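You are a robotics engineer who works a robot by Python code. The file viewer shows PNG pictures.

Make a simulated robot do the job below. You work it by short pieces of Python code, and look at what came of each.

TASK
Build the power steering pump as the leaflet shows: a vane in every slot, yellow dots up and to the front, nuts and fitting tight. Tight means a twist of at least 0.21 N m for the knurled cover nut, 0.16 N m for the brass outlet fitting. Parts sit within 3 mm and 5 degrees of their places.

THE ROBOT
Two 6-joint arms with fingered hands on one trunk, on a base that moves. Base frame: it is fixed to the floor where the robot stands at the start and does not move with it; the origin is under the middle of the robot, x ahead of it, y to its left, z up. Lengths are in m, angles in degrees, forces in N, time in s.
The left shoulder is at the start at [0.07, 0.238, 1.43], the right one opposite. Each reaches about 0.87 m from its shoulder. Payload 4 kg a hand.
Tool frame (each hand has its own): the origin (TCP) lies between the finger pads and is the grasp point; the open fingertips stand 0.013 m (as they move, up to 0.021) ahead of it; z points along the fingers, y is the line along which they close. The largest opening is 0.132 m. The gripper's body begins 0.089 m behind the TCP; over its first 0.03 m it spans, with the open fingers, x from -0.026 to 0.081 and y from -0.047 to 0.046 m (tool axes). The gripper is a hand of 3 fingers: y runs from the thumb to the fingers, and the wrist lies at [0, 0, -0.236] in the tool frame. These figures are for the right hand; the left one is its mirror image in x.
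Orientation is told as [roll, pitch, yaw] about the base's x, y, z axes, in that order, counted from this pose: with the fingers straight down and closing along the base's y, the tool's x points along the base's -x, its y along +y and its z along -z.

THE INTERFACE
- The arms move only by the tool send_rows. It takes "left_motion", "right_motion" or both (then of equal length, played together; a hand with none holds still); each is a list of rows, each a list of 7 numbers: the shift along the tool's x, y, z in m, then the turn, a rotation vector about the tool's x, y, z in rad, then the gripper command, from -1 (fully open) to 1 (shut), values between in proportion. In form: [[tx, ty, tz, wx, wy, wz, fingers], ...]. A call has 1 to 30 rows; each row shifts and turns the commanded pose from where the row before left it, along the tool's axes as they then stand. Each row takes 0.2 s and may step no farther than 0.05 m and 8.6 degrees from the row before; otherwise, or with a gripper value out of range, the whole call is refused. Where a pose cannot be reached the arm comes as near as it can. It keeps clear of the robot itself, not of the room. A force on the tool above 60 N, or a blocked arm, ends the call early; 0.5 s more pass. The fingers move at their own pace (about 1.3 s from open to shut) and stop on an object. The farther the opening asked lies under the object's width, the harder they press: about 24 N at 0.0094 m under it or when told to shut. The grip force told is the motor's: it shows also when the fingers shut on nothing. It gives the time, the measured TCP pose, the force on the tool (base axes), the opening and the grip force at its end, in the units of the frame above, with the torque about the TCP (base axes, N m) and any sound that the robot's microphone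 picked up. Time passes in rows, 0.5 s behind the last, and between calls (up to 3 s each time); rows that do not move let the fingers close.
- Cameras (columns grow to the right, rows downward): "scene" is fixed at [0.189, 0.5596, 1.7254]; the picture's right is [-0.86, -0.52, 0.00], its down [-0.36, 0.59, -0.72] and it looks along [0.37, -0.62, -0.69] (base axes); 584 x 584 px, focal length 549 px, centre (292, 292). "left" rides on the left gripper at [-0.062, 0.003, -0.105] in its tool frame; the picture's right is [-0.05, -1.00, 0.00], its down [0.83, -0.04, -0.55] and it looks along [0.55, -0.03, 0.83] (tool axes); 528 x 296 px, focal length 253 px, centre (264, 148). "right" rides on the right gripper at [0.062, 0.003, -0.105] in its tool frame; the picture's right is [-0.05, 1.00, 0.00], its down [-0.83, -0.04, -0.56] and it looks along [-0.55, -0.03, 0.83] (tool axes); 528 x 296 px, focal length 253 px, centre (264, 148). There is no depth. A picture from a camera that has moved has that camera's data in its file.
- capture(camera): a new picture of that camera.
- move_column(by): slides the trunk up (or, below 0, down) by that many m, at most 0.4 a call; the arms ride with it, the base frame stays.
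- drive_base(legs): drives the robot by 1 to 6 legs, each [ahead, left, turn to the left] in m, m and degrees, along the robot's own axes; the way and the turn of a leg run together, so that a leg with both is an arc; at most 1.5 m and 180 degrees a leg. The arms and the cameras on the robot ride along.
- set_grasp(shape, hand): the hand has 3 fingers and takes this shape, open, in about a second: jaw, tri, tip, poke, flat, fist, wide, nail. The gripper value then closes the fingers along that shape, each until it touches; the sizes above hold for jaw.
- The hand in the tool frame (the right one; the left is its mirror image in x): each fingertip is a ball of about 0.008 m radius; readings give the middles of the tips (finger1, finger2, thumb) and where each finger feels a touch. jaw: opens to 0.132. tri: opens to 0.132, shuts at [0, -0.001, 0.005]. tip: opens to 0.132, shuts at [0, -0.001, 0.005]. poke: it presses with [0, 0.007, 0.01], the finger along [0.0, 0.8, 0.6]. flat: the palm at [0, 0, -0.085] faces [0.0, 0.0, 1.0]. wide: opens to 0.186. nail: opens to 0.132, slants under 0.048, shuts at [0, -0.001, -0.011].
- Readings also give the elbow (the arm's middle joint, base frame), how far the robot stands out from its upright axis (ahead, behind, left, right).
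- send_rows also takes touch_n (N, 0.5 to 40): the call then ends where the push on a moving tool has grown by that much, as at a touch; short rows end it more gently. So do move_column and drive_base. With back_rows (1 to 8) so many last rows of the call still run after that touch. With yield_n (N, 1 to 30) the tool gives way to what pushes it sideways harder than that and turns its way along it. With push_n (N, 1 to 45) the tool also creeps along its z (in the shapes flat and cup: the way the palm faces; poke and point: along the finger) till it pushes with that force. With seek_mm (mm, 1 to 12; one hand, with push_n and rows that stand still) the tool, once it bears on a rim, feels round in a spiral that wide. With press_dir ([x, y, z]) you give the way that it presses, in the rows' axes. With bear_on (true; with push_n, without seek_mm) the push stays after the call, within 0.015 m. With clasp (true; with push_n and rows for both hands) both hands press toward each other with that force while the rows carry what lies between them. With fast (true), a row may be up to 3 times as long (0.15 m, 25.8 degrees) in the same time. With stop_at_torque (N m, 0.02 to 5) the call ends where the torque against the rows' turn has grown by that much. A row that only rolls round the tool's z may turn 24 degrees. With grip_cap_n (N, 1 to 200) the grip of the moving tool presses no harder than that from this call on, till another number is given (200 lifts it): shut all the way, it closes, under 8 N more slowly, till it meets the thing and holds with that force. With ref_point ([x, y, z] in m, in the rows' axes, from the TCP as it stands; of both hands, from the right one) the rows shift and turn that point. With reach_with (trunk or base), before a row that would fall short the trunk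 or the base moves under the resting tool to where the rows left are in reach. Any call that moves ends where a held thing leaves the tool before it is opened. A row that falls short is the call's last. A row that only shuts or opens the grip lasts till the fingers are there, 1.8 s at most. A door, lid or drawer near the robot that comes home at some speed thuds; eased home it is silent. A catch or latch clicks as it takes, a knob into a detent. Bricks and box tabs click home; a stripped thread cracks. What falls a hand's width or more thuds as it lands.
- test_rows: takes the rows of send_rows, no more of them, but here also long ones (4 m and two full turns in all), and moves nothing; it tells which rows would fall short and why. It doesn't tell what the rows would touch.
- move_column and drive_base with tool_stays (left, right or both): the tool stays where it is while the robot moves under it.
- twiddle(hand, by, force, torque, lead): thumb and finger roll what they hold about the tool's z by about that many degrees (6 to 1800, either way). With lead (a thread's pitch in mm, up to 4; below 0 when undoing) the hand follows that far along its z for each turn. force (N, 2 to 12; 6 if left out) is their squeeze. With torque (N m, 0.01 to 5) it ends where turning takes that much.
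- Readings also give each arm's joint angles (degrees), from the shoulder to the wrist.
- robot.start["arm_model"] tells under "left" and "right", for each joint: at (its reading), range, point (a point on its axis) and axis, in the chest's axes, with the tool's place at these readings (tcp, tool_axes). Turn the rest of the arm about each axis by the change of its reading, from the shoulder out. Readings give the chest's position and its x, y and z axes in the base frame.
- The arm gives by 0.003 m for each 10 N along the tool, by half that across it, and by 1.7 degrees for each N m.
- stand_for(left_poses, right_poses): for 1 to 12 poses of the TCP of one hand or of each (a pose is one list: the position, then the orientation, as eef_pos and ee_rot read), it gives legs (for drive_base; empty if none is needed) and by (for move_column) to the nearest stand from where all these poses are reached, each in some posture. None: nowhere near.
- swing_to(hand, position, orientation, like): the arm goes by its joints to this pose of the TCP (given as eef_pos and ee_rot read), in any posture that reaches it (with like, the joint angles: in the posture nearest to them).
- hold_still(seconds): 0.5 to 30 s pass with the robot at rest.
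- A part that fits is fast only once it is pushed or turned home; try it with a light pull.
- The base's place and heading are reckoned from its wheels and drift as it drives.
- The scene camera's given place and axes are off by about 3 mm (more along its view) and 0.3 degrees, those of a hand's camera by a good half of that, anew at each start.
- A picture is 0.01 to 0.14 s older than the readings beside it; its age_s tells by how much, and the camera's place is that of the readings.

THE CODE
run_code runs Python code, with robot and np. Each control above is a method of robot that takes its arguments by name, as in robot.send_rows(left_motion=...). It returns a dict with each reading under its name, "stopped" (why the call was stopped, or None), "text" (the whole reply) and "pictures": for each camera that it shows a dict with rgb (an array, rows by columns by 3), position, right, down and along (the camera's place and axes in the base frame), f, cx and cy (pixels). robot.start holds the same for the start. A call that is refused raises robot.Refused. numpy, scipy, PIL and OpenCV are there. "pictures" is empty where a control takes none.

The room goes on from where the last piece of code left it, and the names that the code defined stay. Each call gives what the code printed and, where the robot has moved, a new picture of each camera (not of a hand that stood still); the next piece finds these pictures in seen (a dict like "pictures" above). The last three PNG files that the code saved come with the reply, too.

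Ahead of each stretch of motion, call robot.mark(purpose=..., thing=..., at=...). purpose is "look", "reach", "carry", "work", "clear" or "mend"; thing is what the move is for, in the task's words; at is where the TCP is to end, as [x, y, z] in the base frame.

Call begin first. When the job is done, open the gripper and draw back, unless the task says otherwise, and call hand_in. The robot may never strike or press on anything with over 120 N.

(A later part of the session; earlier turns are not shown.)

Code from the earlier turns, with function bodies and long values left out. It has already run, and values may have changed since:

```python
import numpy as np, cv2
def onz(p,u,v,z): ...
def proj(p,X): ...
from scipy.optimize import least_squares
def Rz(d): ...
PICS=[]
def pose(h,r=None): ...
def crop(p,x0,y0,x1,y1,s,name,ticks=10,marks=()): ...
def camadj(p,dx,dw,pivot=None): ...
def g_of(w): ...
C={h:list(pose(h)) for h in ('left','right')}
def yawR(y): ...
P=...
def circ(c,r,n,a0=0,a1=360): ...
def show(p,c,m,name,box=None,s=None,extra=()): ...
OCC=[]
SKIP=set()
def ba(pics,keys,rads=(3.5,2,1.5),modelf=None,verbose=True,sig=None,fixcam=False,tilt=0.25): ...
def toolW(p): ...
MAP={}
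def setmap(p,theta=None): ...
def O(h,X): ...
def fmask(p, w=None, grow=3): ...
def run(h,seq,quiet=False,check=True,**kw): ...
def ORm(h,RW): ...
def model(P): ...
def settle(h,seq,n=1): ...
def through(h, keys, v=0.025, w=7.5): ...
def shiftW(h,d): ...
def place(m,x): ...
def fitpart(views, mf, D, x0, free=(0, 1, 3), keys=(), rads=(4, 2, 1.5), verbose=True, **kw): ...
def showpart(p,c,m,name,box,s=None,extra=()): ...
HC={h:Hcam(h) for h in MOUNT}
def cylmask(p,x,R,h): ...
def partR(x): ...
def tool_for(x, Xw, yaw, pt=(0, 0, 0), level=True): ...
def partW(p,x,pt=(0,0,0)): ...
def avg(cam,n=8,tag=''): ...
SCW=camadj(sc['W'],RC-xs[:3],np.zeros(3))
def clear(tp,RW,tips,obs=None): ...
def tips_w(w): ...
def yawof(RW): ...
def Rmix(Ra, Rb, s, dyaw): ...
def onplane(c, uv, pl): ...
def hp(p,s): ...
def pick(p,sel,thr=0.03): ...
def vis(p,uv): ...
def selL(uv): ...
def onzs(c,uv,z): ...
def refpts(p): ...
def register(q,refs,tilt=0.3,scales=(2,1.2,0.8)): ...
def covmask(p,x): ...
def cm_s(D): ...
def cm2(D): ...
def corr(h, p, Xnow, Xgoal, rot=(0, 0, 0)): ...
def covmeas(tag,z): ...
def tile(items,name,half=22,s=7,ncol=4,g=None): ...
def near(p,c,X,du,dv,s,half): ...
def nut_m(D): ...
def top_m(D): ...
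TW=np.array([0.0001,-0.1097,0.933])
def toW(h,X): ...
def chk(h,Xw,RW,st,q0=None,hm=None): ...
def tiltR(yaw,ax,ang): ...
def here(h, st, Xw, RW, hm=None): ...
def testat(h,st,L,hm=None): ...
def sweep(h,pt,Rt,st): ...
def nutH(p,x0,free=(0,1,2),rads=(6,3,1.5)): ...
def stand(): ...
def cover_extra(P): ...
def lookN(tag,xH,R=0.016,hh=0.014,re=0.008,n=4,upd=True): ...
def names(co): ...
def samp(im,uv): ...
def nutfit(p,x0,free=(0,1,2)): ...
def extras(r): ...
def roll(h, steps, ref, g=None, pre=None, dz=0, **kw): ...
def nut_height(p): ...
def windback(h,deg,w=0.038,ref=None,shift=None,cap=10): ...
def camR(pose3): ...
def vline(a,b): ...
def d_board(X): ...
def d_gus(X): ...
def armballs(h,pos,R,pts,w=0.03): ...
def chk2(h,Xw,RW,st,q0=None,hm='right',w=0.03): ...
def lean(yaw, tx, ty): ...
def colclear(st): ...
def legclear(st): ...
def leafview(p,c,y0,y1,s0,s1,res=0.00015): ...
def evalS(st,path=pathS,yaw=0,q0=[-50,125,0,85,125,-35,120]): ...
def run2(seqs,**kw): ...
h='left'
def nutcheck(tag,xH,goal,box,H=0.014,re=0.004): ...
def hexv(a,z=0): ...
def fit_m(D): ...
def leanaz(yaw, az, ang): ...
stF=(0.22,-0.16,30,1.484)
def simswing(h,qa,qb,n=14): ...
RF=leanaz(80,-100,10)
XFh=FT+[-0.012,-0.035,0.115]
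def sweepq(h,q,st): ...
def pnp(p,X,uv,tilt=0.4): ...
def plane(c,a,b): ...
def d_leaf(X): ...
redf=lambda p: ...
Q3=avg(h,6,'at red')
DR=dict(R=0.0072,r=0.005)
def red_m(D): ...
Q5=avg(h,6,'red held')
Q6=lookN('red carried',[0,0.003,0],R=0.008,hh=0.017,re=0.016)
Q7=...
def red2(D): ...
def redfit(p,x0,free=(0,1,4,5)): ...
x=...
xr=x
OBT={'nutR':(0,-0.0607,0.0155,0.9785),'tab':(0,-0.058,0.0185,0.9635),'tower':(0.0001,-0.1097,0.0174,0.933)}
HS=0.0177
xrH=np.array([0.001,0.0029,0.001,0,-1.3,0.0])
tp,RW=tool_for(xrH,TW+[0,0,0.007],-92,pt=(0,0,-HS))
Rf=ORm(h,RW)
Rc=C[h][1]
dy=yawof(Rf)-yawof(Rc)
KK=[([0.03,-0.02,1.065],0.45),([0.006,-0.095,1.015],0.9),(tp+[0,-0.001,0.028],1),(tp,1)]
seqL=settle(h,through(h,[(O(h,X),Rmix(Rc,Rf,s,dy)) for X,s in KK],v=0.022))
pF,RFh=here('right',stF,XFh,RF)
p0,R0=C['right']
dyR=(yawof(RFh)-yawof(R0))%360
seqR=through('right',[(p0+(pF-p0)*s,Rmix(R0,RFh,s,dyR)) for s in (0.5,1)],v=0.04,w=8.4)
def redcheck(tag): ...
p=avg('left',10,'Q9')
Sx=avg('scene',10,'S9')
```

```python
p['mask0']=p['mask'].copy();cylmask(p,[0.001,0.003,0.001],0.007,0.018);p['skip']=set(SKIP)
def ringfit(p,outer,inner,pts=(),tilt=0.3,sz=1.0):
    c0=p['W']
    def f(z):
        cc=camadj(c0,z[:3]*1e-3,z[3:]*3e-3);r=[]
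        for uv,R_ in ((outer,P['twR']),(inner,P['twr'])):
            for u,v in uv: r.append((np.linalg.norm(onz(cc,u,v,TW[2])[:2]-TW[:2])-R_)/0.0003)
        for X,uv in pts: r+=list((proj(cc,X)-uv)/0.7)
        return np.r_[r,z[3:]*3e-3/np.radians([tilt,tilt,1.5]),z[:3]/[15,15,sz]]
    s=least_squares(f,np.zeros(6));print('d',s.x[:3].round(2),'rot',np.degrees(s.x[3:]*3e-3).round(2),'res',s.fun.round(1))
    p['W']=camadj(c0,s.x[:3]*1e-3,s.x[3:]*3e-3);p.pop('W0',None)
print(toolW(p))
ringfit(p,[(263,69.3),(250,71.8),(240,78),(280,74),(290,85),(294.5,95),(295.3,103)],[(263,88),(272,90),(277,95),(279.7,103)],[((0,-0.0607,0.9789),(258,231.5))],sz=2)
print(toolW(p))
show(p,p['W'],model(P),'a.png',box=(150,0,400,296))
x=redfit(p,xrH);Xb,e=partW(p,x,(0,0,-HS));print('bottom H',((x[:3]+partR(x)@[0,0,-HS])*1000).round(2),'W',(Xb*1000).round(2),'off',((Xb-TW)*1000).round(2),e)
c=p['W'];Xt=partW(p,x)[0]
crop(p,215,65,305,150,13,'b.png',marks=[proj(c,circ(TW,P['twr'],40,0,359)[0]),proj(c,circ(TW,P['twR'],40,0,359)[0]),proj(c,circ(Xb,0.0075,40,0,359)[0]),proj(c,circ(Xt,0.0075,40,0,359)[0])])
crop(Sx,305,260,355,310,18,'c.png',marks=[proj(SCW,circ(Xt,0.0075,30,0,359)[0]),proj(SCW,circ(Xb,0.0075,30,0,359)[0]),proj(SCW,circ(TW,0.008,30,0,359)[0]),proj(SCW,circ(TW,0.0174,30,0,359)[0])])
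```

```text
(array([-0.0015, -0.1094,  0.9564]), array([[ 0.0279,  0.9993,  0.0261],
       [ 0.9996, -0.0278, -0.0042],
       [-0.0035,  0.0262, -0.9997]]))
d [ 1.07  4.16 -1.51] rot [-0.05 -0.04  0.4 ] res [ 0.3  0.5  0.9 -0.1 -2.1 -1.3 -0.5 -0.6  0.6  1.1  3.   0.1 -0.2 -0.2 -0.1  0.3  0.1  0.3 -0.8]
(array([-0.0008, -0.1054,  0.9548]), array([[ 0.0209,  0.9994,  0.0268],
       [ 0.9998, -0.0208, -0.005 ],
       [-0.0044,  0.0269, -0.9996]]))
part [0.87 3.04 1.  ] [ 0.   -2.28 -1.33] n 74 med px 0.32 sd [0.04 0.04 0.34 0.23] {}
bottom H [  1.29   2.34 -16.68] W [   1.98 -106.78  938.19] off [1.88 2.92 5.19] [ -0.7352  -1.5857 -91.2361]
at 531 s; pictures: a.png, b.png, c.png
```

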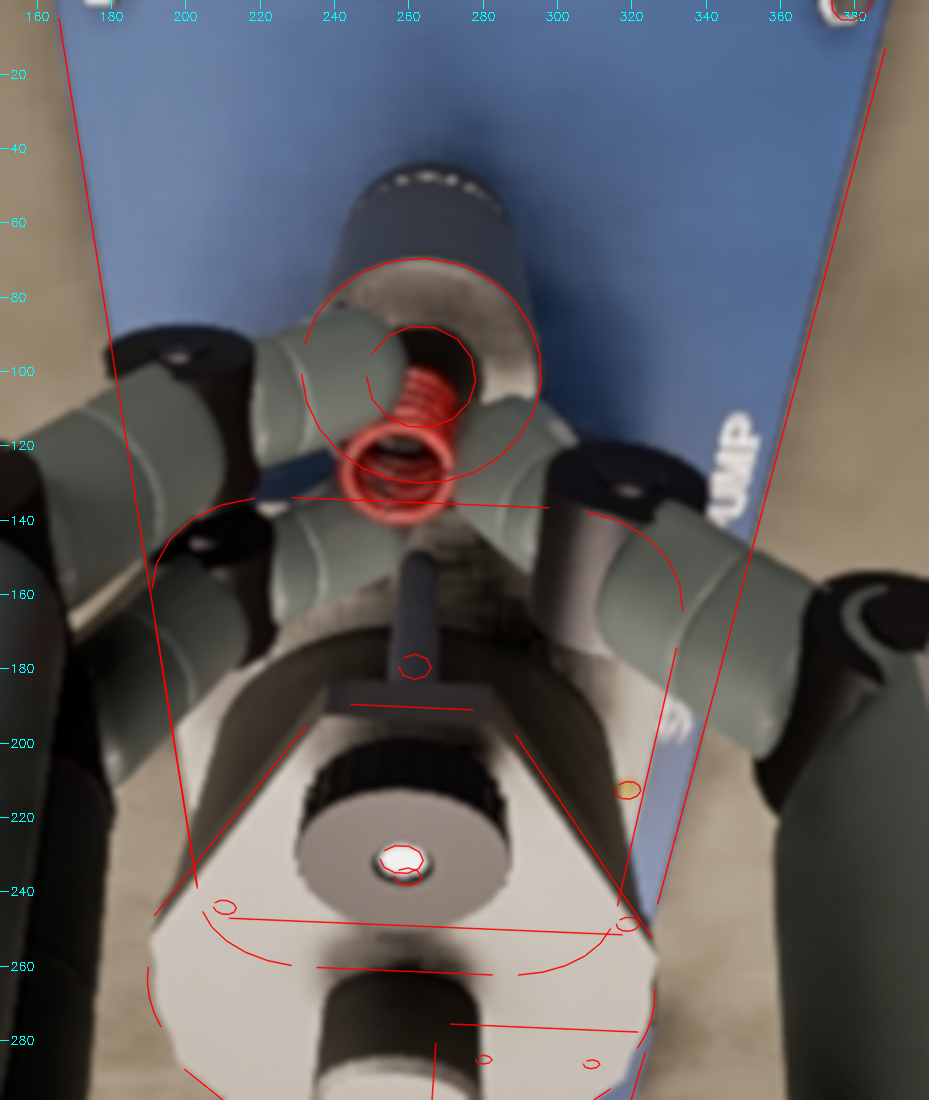

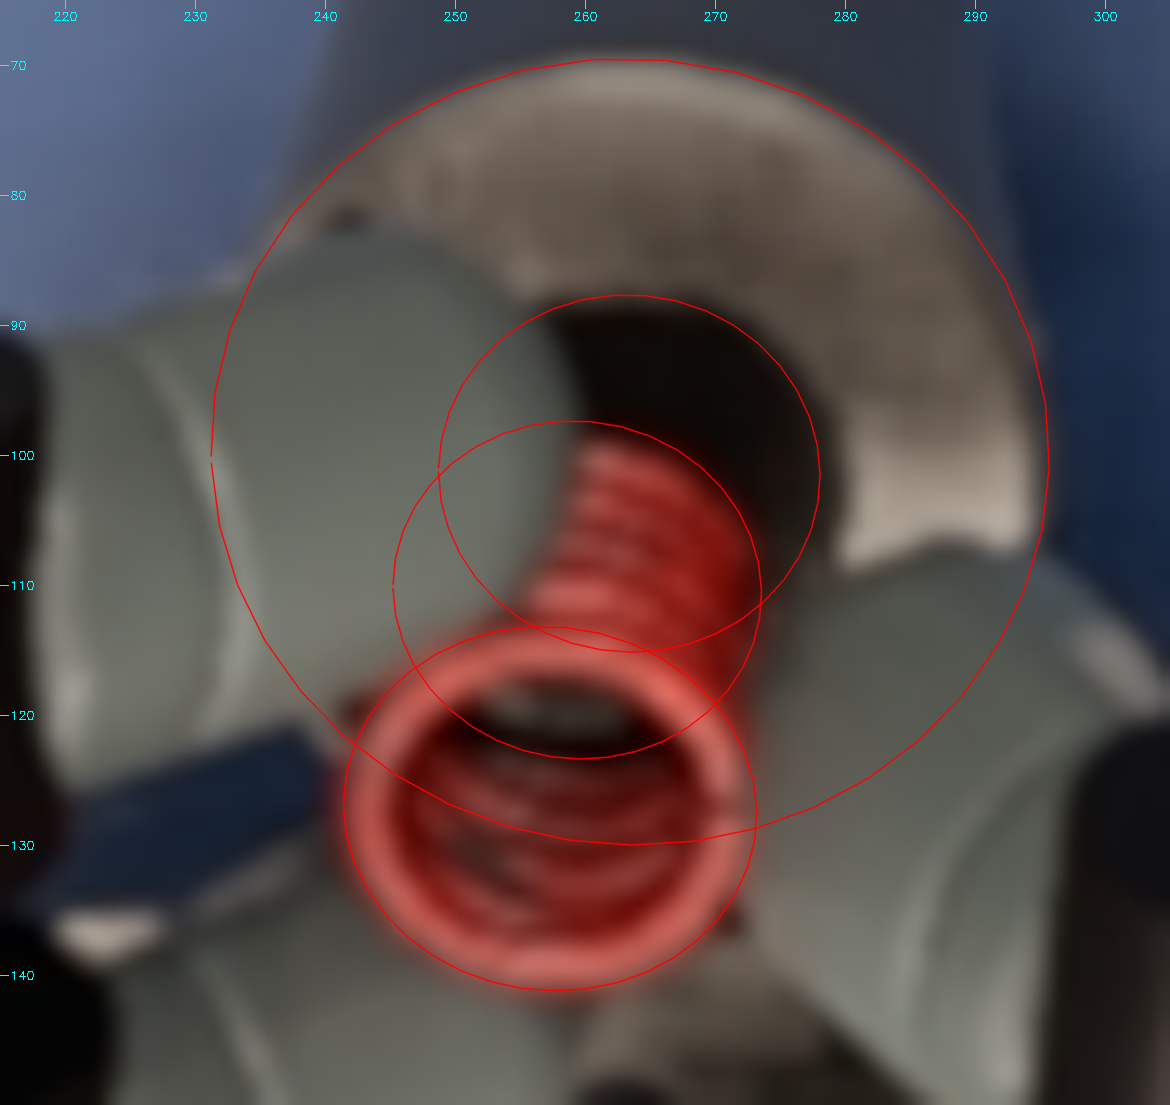

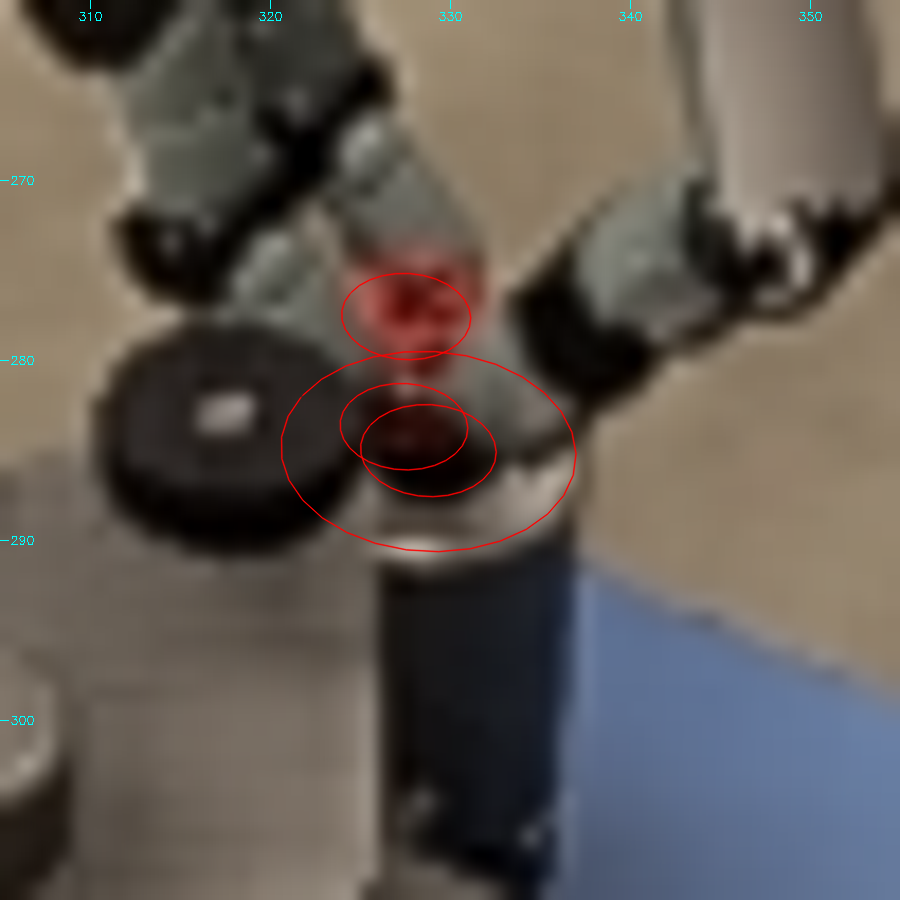

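```python
ba([p],[],rads=(2,1.5));setmap(p)
Xb,e=partW(p,x,(0,0,-HS));print('off',((Xb-TW)*1000).round(2),e)
print([ (q.get('tag'),q['cam'],(toolW(q)[0]*1000).round(1),(q['C'][0]*1000).round(1)) for q in PICS[-10:] if q.get('cam')=='left' and 'W' in q])
c=p['W'];Xt=partW(p,x)[0]
crop(p,215,65,305,150,13,'b.png',marks=[proj(c,circ(TW,P['twr'],40,0,359)[0]),proj(c,circ(TW,P['twR'],40,0,359)[0]),proj(c,circ(Xb,0.0075,40,0,359)[0]),proj(c,circ(Xt,0.0075,40,0,359)[0])])
```

```text
Q9 n 67 med px 0.20 pos [  -5.26 -165.45 1062.05] d [-3.3 -1.4  1.2] rot [ 0.05 -0.6  -0.44] sd [0.16 0.17 0.14]
tool in W [  -2.52 -106.66  956.02] [  2.14  -0.19 -91.64] map -3.67 [ 572.51 -126.32    2.41]
off [0.3  1.61 6.44] [ -0.1366  -1.5235 -91.6924]
[('at red', 'left', array([392. , 126.8, 874.8]), array([980.5, -23.5, 876.8])), ('red gripped', 'left', array([392.6, 126.6, 874.8]), array([981.1, -23.7, 876.8])), ('red held', 'left', array([392.6, 126.6, 978.8]), array([981.1, -23.7, 980.8])), ('red carried', 'left', array([ 105.7,   66.4, 1192.3]), array([ 685.1,  -64.7, 1194. ])), ('red over pump', 'left', array([  52.9,   60.2, 1120.1]), array([ 628.5,  -67.3, 1121.9])), ('red over tower', 'left', array([  -1.5, -109.4,  956.4]), array([ 563.2, -232.6,  958.4])), ('Q9', 'left', array([  -2.5, -106.7,  956. ]), array([ 563.2, -232.6,  958.4]))]
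at 531 s; pictures: b.png
```

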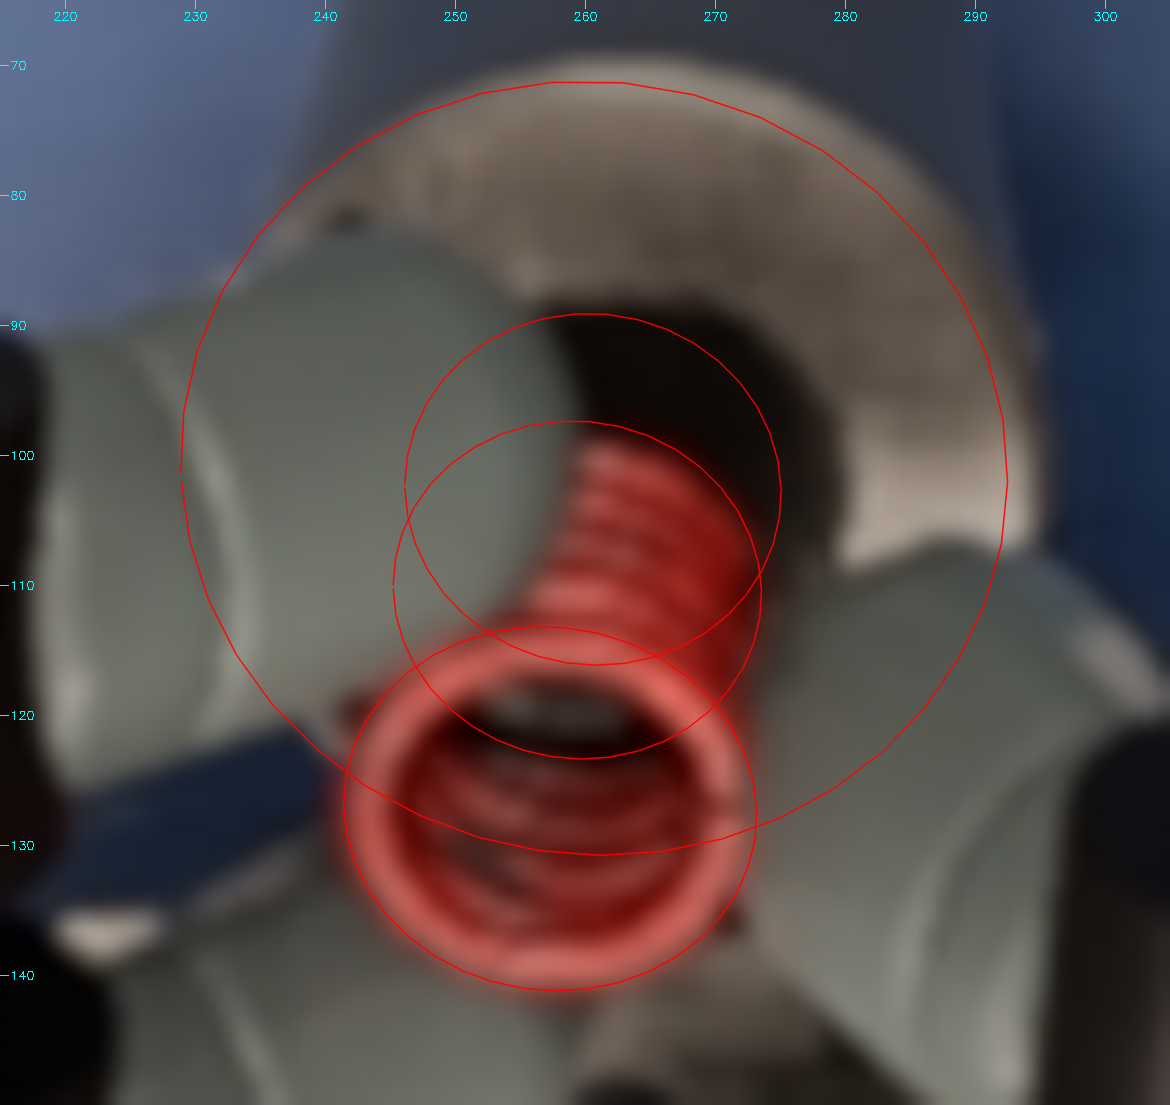

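```python
p=avg('left',10,'Q9b');fmask(p);print(toolW(p))
OUT=[(263,69.3),(250,71.8),(240,78),(280,74),(290,85),(294.5,95),(295.3,103)];INN=[(263,88.3),(272,90),(277,95),(279.7,103)]
ringfit(p,OUT,INN,[],sz=0.3,tilt=0.15);setmap(p)
Xb,e=partW(p,x,(0,0,-HS));print('off',((Xb-TW)*1000).round(2),e)
c=p['W']
for uv in INN+OUT: print(((onz(c,*uv,TW[2])-TW)*1000).round(2), round(np.linalg.norm((onz(c,*uv,TW[2])-TW)[:2])*1000,2))
# earlier pictures of the tower bore
print([(i,q.get('tag'),q['cam']) for i,q in enumerate(PICS) if q.get('cam') in('left','right') and 'W' in q and 'W0' in q][-40:])
```

```text
(array([-0.0025, -0.1067,  0.956 ]), array([[ 0.0267,  0.9993,  0.0261],
       [ 0.9996, -0.0266, -0.0042],
       [-0.0035,  0.0262, -0.9997]]))
d [ 1.8   0.94 -0.04] rot [-0.01 -0.01 -0.02] res [ 0.5  0.8  1.3  0.  -2.  -1.1 -0.2 -1.3  0.3  0.9  3.1 -0.1 -0.1 -0.   0.1  0.1 -0.1]
tool in W [  -0.69 -105.75  955.97] [  1.51  -0.21 -91.55] map -3.77 [ 570.8  -127.13    2.47]
off [1.96 2.53 6.36] [ -0.7679  -1.5459 -91.5816]
[ 0.46 -7.53  0.  ] 7.54
[-4.33 -6.75  0.  ] 8.02
[-7.12 -4.06  0.  ] 8.2
[-8.83  0.47  0.  ] 8.84
[  0.68 -17.49   0.  ] 17.51
[  7.28 -16.02   0.  ] 17.59
[ 12.47 -12.64   0.  ] 17.76
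[ -8.06 -15.39   0.  ] 17.37
[-13.61  -9.79   0.  ] 16.77
[-16.45  -4.39   0.  ] 17.03
[-17.3    0.17   0.  ] 17.3
[(176, 'nudge hover2', 'left'), (177, 'nudge touch2', 'left'), (178, 'nudged', 'left'), (180, 'P left', 'left'), (185, 'plate over pump', 'right'), (186, 'plate low', 'right'), (187, 'plate mouth', 'right'), (188, 'plate down', 'right'), (189, 'plate pressed', 'right'), (190, 'plate placed', 'right'), (191, 'green hover', 'right'), (192, 'at green', 'right'), (193, 'green gripped', 'right'), (194, 'green over boss', 'right'), (195, 'green down', 'right'), (198, 'green released', 'right'), (199, 'cover far', 'right'), (219, 'nutR over stud', 'right'), (220, 'nutR over stud', 'right'), (222, 'nutR at tip', 'right'), (224, 'nutR on stud', 'right'), (227, 'nutR stroke 1', 'right'), (228, 'nutR stroke 2', 'right'), (229, 'nutR stroke 3', 'right'), (230, 'nutR stroke 4', 'right'), (231, 'nutR stroke 5', 'right'), (235, 'nutL far', 'left'), (240, 'nutL over stud', 'left'), (242, 'nutL at tip', 'left'), (244, 'nutL on stud', 'left'), (246, 'nutL stroke 1', 'left'), (247, 'nutL stroke 2', 'left'), (248, 'nutL stroke 3', 'left'), (249, 'nutL stroke 4', 'left'), (250, 'nutL stroke 5', 'left'), (252, 'nuts done', 'left'), (260, 'red carried', 'left'), (261, 'red over pump', 'left'), (262, 'red over tower', 'left'), (264, 'Q9', 'left')]
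at 531 s; pictures: none, as the robot has not moved
```

```python
Xn=TW+[0.0022,0.0023,0.00636]
pt,Rt=corr(h,p,Xn,TW+[0,0,0.0018],rot=(0.3,0.7,0))
robot.mark(purpose='carry',thing='red spring',at=list(map(float,pt)))
r=run(h,settle(h,through(h,[(pt,Rt)],v=0.002),2),touch_n=2.0)
p=avg('left',10,'Q10');fmask(p)
c=p['W'];Xb,e=partW(p,x,(0,0,-HS));Xt=partW(p,x)[0];print('off by arm',((Xb-TW)*1000).round(2),e)
crop(p,215,65,305,150,13,'b.png')
crop(p,215,65,305,150,13,'a.png',marks=[proj(c,circ(TW,P['twr'],40,0,359)[0]),proj(c,circ(TW,P['twR'],40,0,359)[0]),proj(c,circ(Xb,0.0075,40,0,359)[0]),proj(c,circ(Xt,0.0075,40,0,359)[0])])
Sx=avg('scene',10,'S10');crop(Sx,305,260,355,310,18,'c.png',marks=[proj(SCW,circ(Xt,0.0075,30,0,359)[0]),proj(SCW,circ(TW,0.0174,30,0,359)[0])])
```

```text
t 532.6 left [ 0.561  -0.2365  0.9538] [0.8, 0.1, -95.3] F [0.4, 0.0, 0.0] T [0.01, -0.04, -0.01] w 0.004 g 3.8 stop: None
   meas-cmd mm [-0.  -1.6 -0.1] deg [-0.2  -0.19  0.02] q [-3.6, 10.6, 0.0, 103.5, 10.3, -98.8, 22.0]
off by arm [-0.24  0.24  1.8 ] [ -1.4781  -1.2325 -91.552 ]
at 533 s; pictures: scene, left, b.png, a.png, c.png
```

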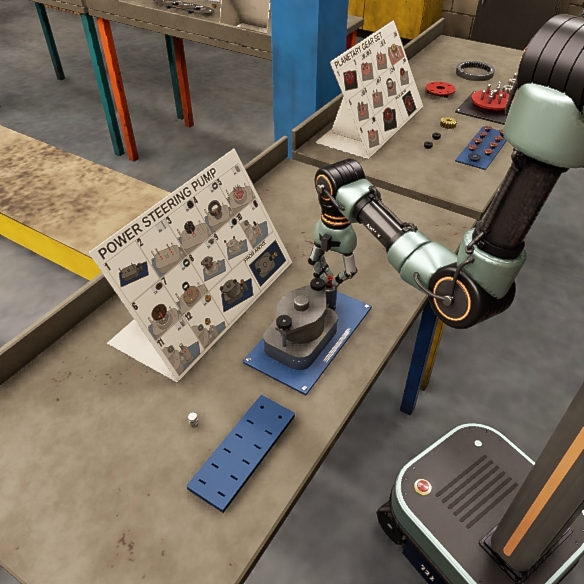

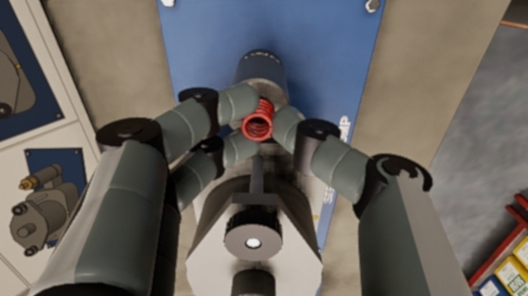

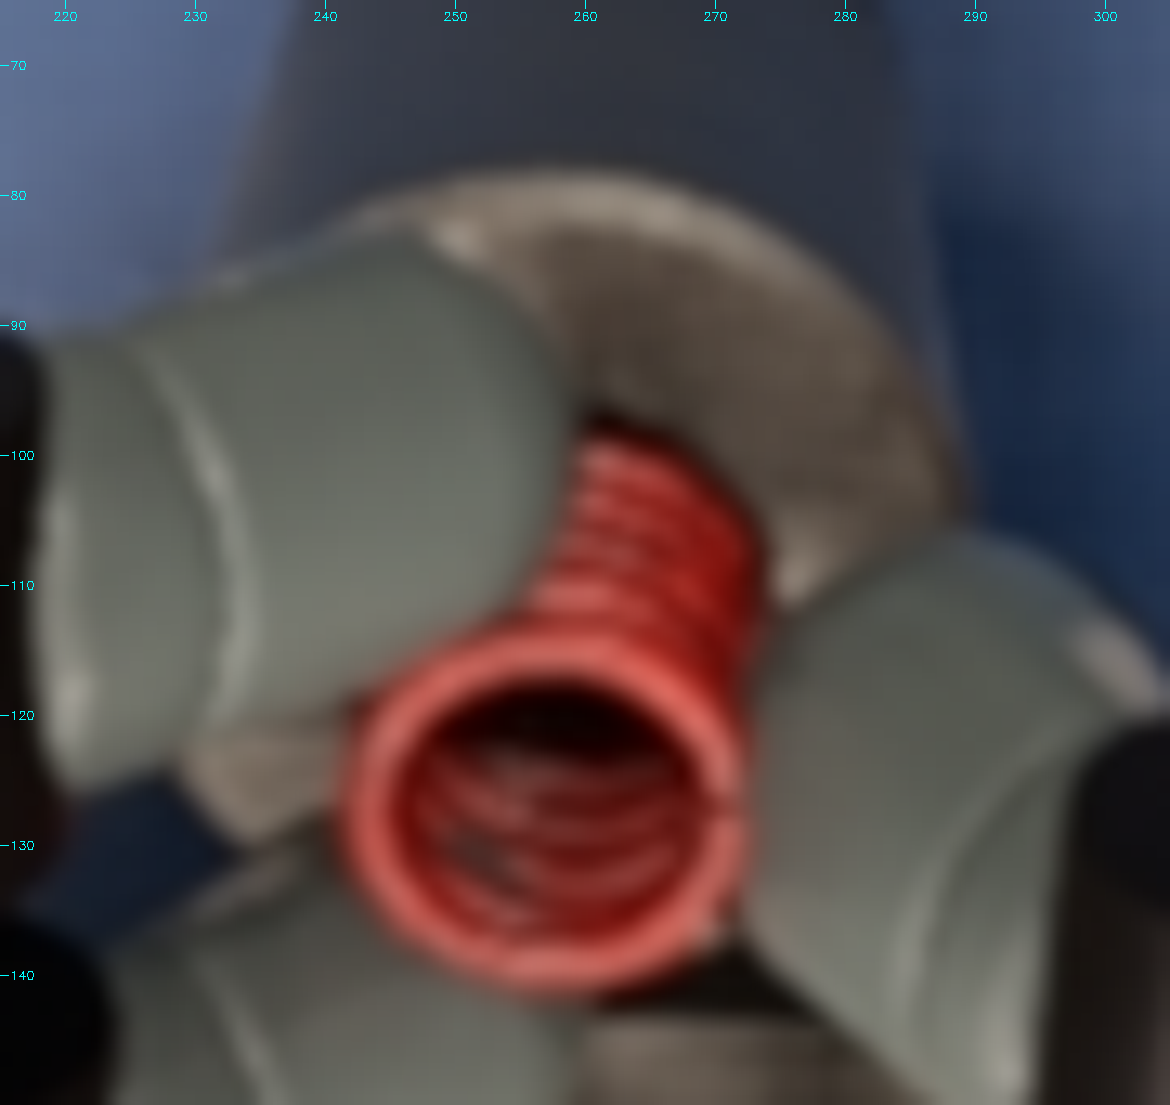

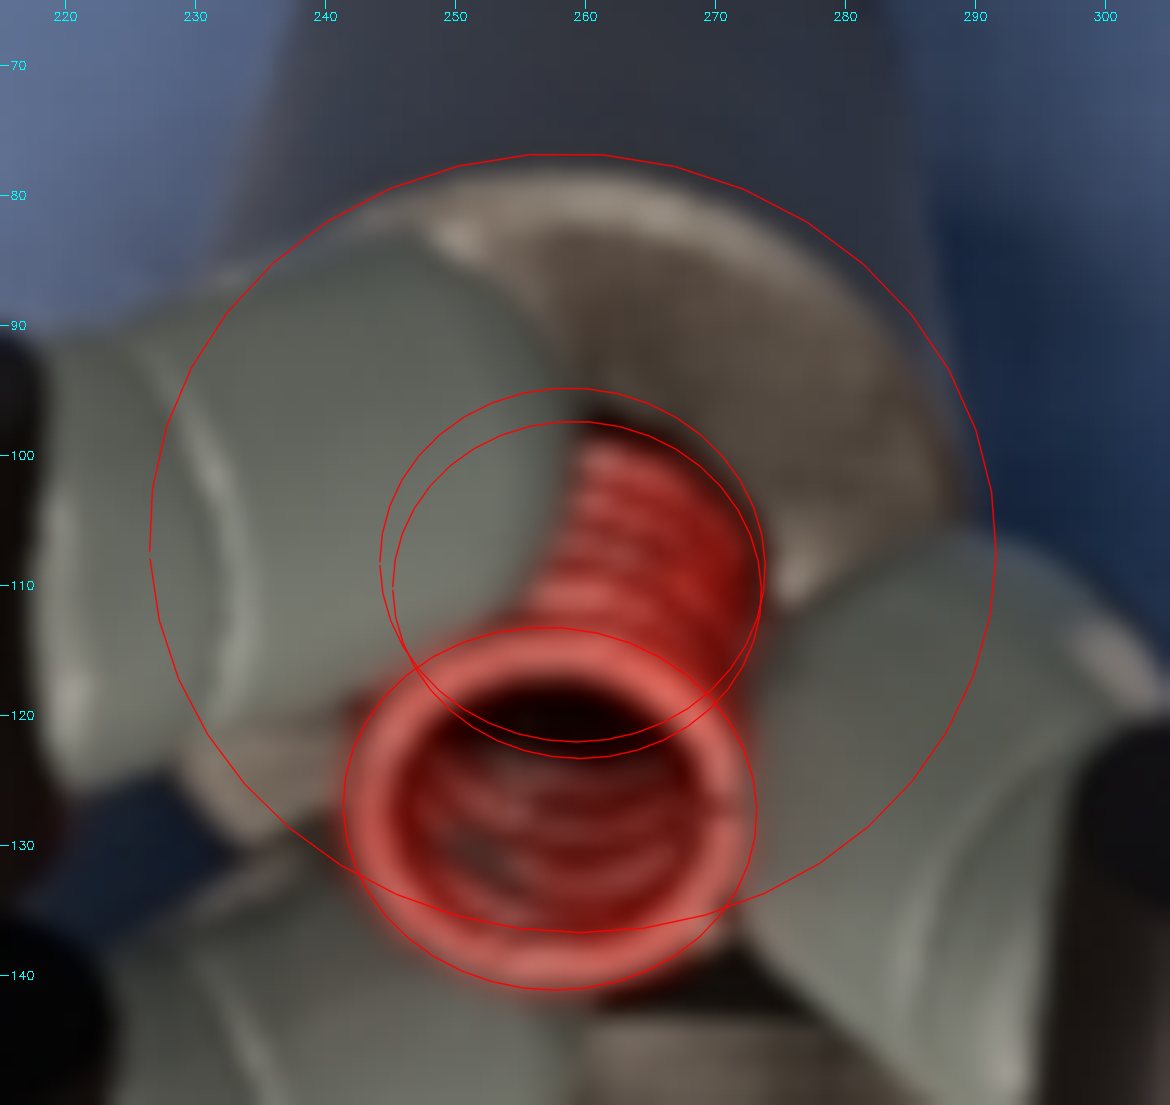

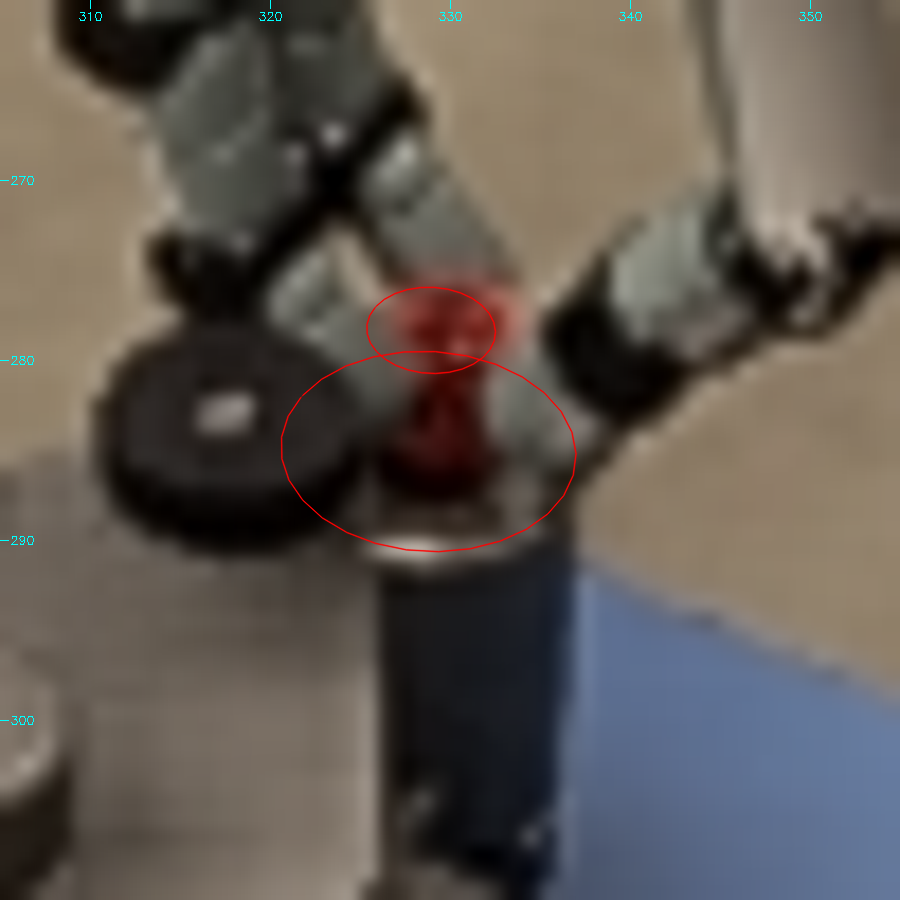

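```python
pt=shiftW(h,[0.0003,0.0003,-0.0058])
robot.mark(purpose='carry',thing='red spring',at=list(map(float,pt)))
r=run(h,settle(h,through(h,[(pt,C[h][1])],v=0.0012),1),touch_n=1.5)
p=avg('left',10,'Q11');fmask(p)
c=p['W'];Xb,e=partW(p,x,(0,0,-HS));Xt=partW(p,x)[0];print('off by arm',((Xb-TW)*1000).round(2),e)
crop(p,215,65,305,150,13,'a.png',marks=[proj(c,circ(TW,P['twR'],40,0,359)[0]),proj(c,circ(Xt,0.0075,40,0,359)[0])])
Sx=avg('scene',10,'S11');crop(Sx,305,260,355,310,18,'c.png',marks=[proj(SCW,circ(Xt,0.0075,30,0,359)[0]),proj(SCW,circ(TW,0.0174,30,0,359)[0])])
print(r['text'])
```

```text
t 534.4 left [ 0.5629 -0.235   0.9498] [0.8, 0.1, -95.3] F [0.1, 0.6, 1.5] T [-0.01, 0.02, 0.01] w 0.004 g 4.3 stop: stopped in row 6 (left hand): the force on the tool changed by as much as was asked; the commanded pose now lies on the row's line, as far along as the tool got
   meas-cmd mm [-0.  -0.8 -0.1] deg [-0.2  -0.19  0.02] q [-3.5, 10.6, 0.0, 102.5, 10.3, -98.0, 21.8]
    ["stopped in row 6 (left hand): the force on the tool changed by as much as was asked; the commanded pose now lies on the row's line, as far along as the tool got"]
off by arm [ 1.6   1.04 -2.26] [ -1.4781  -1.2325 -91.552 ]
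time_s: 534.4
left_eef_pos: [0.5629, -0.235, 0.9498]
left_ee_rot: [0.8, 0.1, -95.3]
left_ft_force: [0.1, 0.6, 1.5]
left_torque: [-0.01, 0.02, 0.01]
left_grip_width: 0.004
left_gripper_force: 4.3
left_shape: jaw
left_fingertips: [[-0.0113, 0.0113, 0.0048], [0.0117, 0.0099, 0.0043], [-0.0002, -0.0114, 0.0039]]
left_touch: [[-0.0073, 0.0073, 0.0043], [0.0065, 0.007, 0.005], [-0.0013, -0.0068, 0.0072]]
left_joint angles: [-3.5, 10.6, 0.0, 102.5, 10.3, -98.0, 21.8]
left_elbow: [0.2708, -0.0968, 1.167]
right_eef_pos: [0.2267, -0.9981, 0.9932]
right_ee_rot: [-0.2, -10.3, 21.7]
right_ft_force: [-0.1, -0.1, -0.1]
right_torque: [-0.02, 0.01, 0.0]
right_grip_width: 0.0446
right_gripper_force: 0.0
right_shape: jaw
right_fingertips: [[0.0113, 0.0301, 0.0053], [-0.0123, 0.03, 0.0047], [0.0005, -0.031, 0.0042]]
right_joint angles: [-5.1, 56.0, 0.0, 80.1, 65.8, -73.5, -146.9]
right_elbow: [-0.0587, -0.8226, 1.3043]
left joints allow a turn about the tool's z of: [190.0, -150.0]
trunk travel left (down, up): [-0.929, 0.011]
robot x, y, heading: [0.0753, -0.3335, -24.7]
stands out: [0.468, 0.265, 0.35, 0.627]
chest position: [0.078, -0.3335, 1.483]
chest axes: [[0.9083, -0.4184, -0.0014], [0.4184, 0.9083, 0.0009], [0.0009, -0.0014, 1.0]]
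stopped in row 6 (left hand): the force on the tool changed by as much as was asked; the commanded pose now lies on the row's line, as far along as the tool got
at 534 s; pictures: scene, left, a.png, c.png
```

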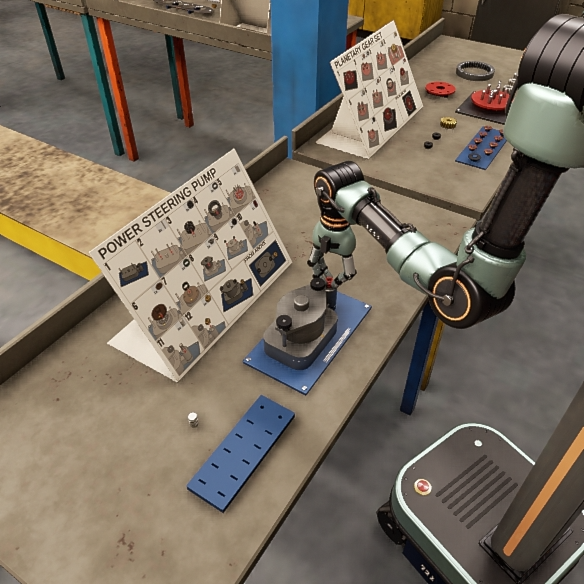

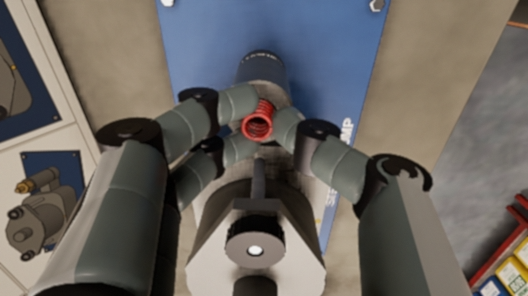

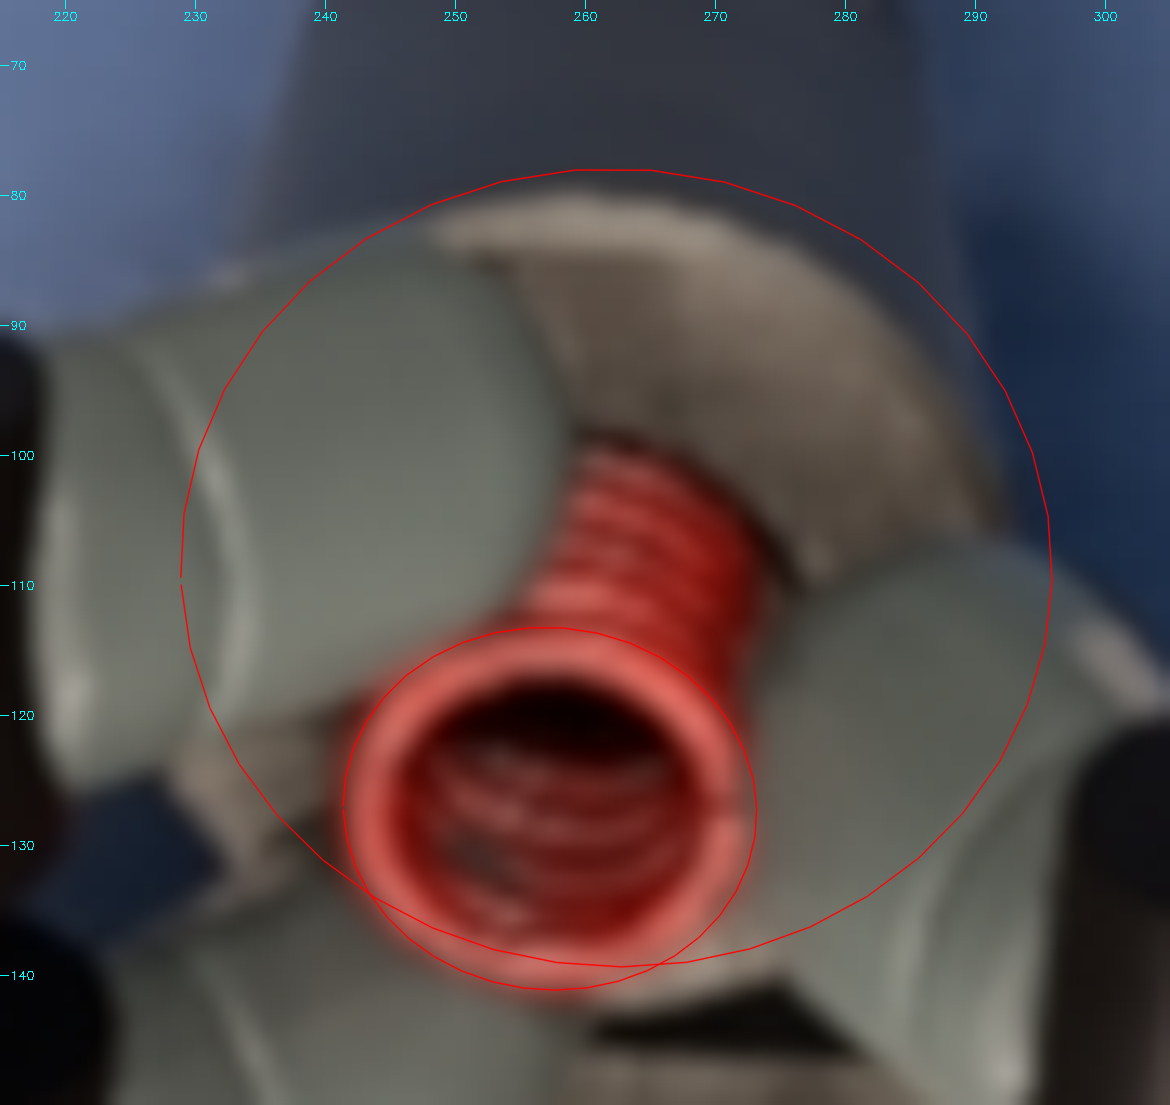

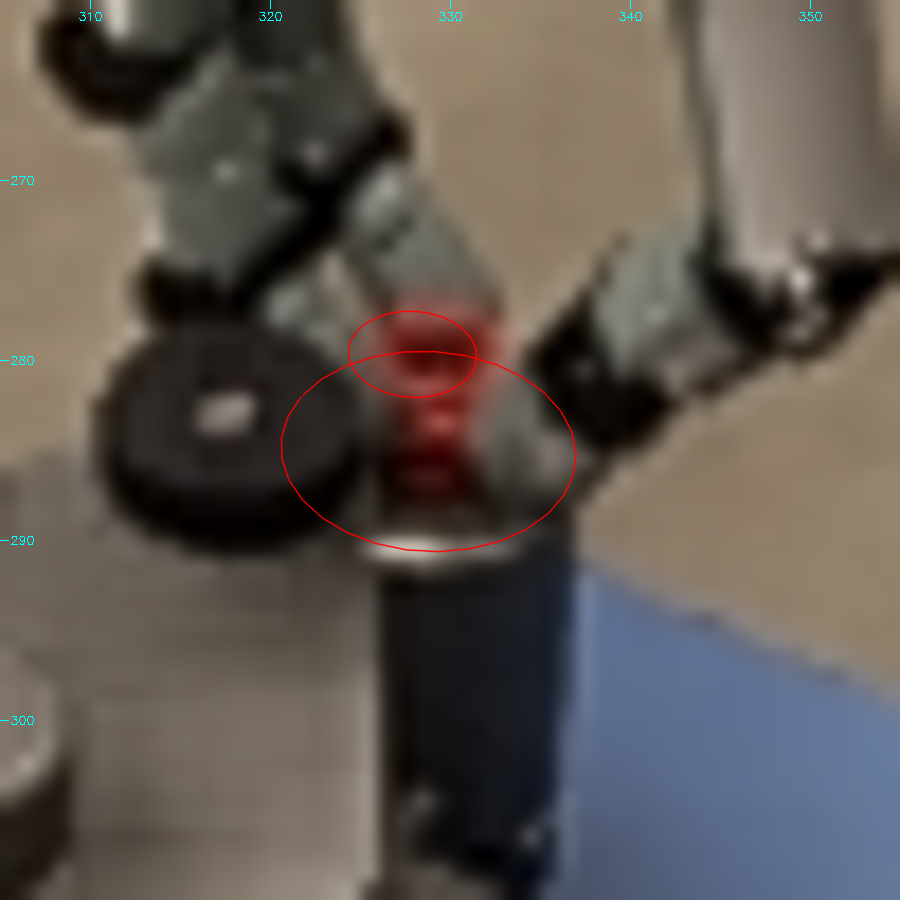

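```python
pt=shiftW(h,[-0.0004,0,0.0005]);g=g_of(0.018)
robot.mark(purpose='clear',thing='red spring',at=list(map(float,pt)))
r=run(h,[(pt,C[h][1],g)]*3)
p=avg('left',8,'Q12');fmask(p)
crop(p,205,60,315,160,11,'a.png')
im=np.clip((p['rgb']/255.)**0.45*255,0,255);crop(im,235,85,290,135,20,'b.png')
```

```text
t 536.0 left [ 0.5629 -0.2354  0.9502] [0.8, 0.1, -95.3] F [1.4, -0.1, -0.2] T [-0.01, 0.0, 0.02] w 0.017 g 0.0 stop: None
   meas-cmd mm [ 0.4 -1.2 -0.2] deg [-0.2  -0.19  0.02] q [-3.5, 10.5, 0.0, 102.6, 10.2, -98.1, 21.8]
at 536 s; pictures: scene, left, a.png, b.png
```

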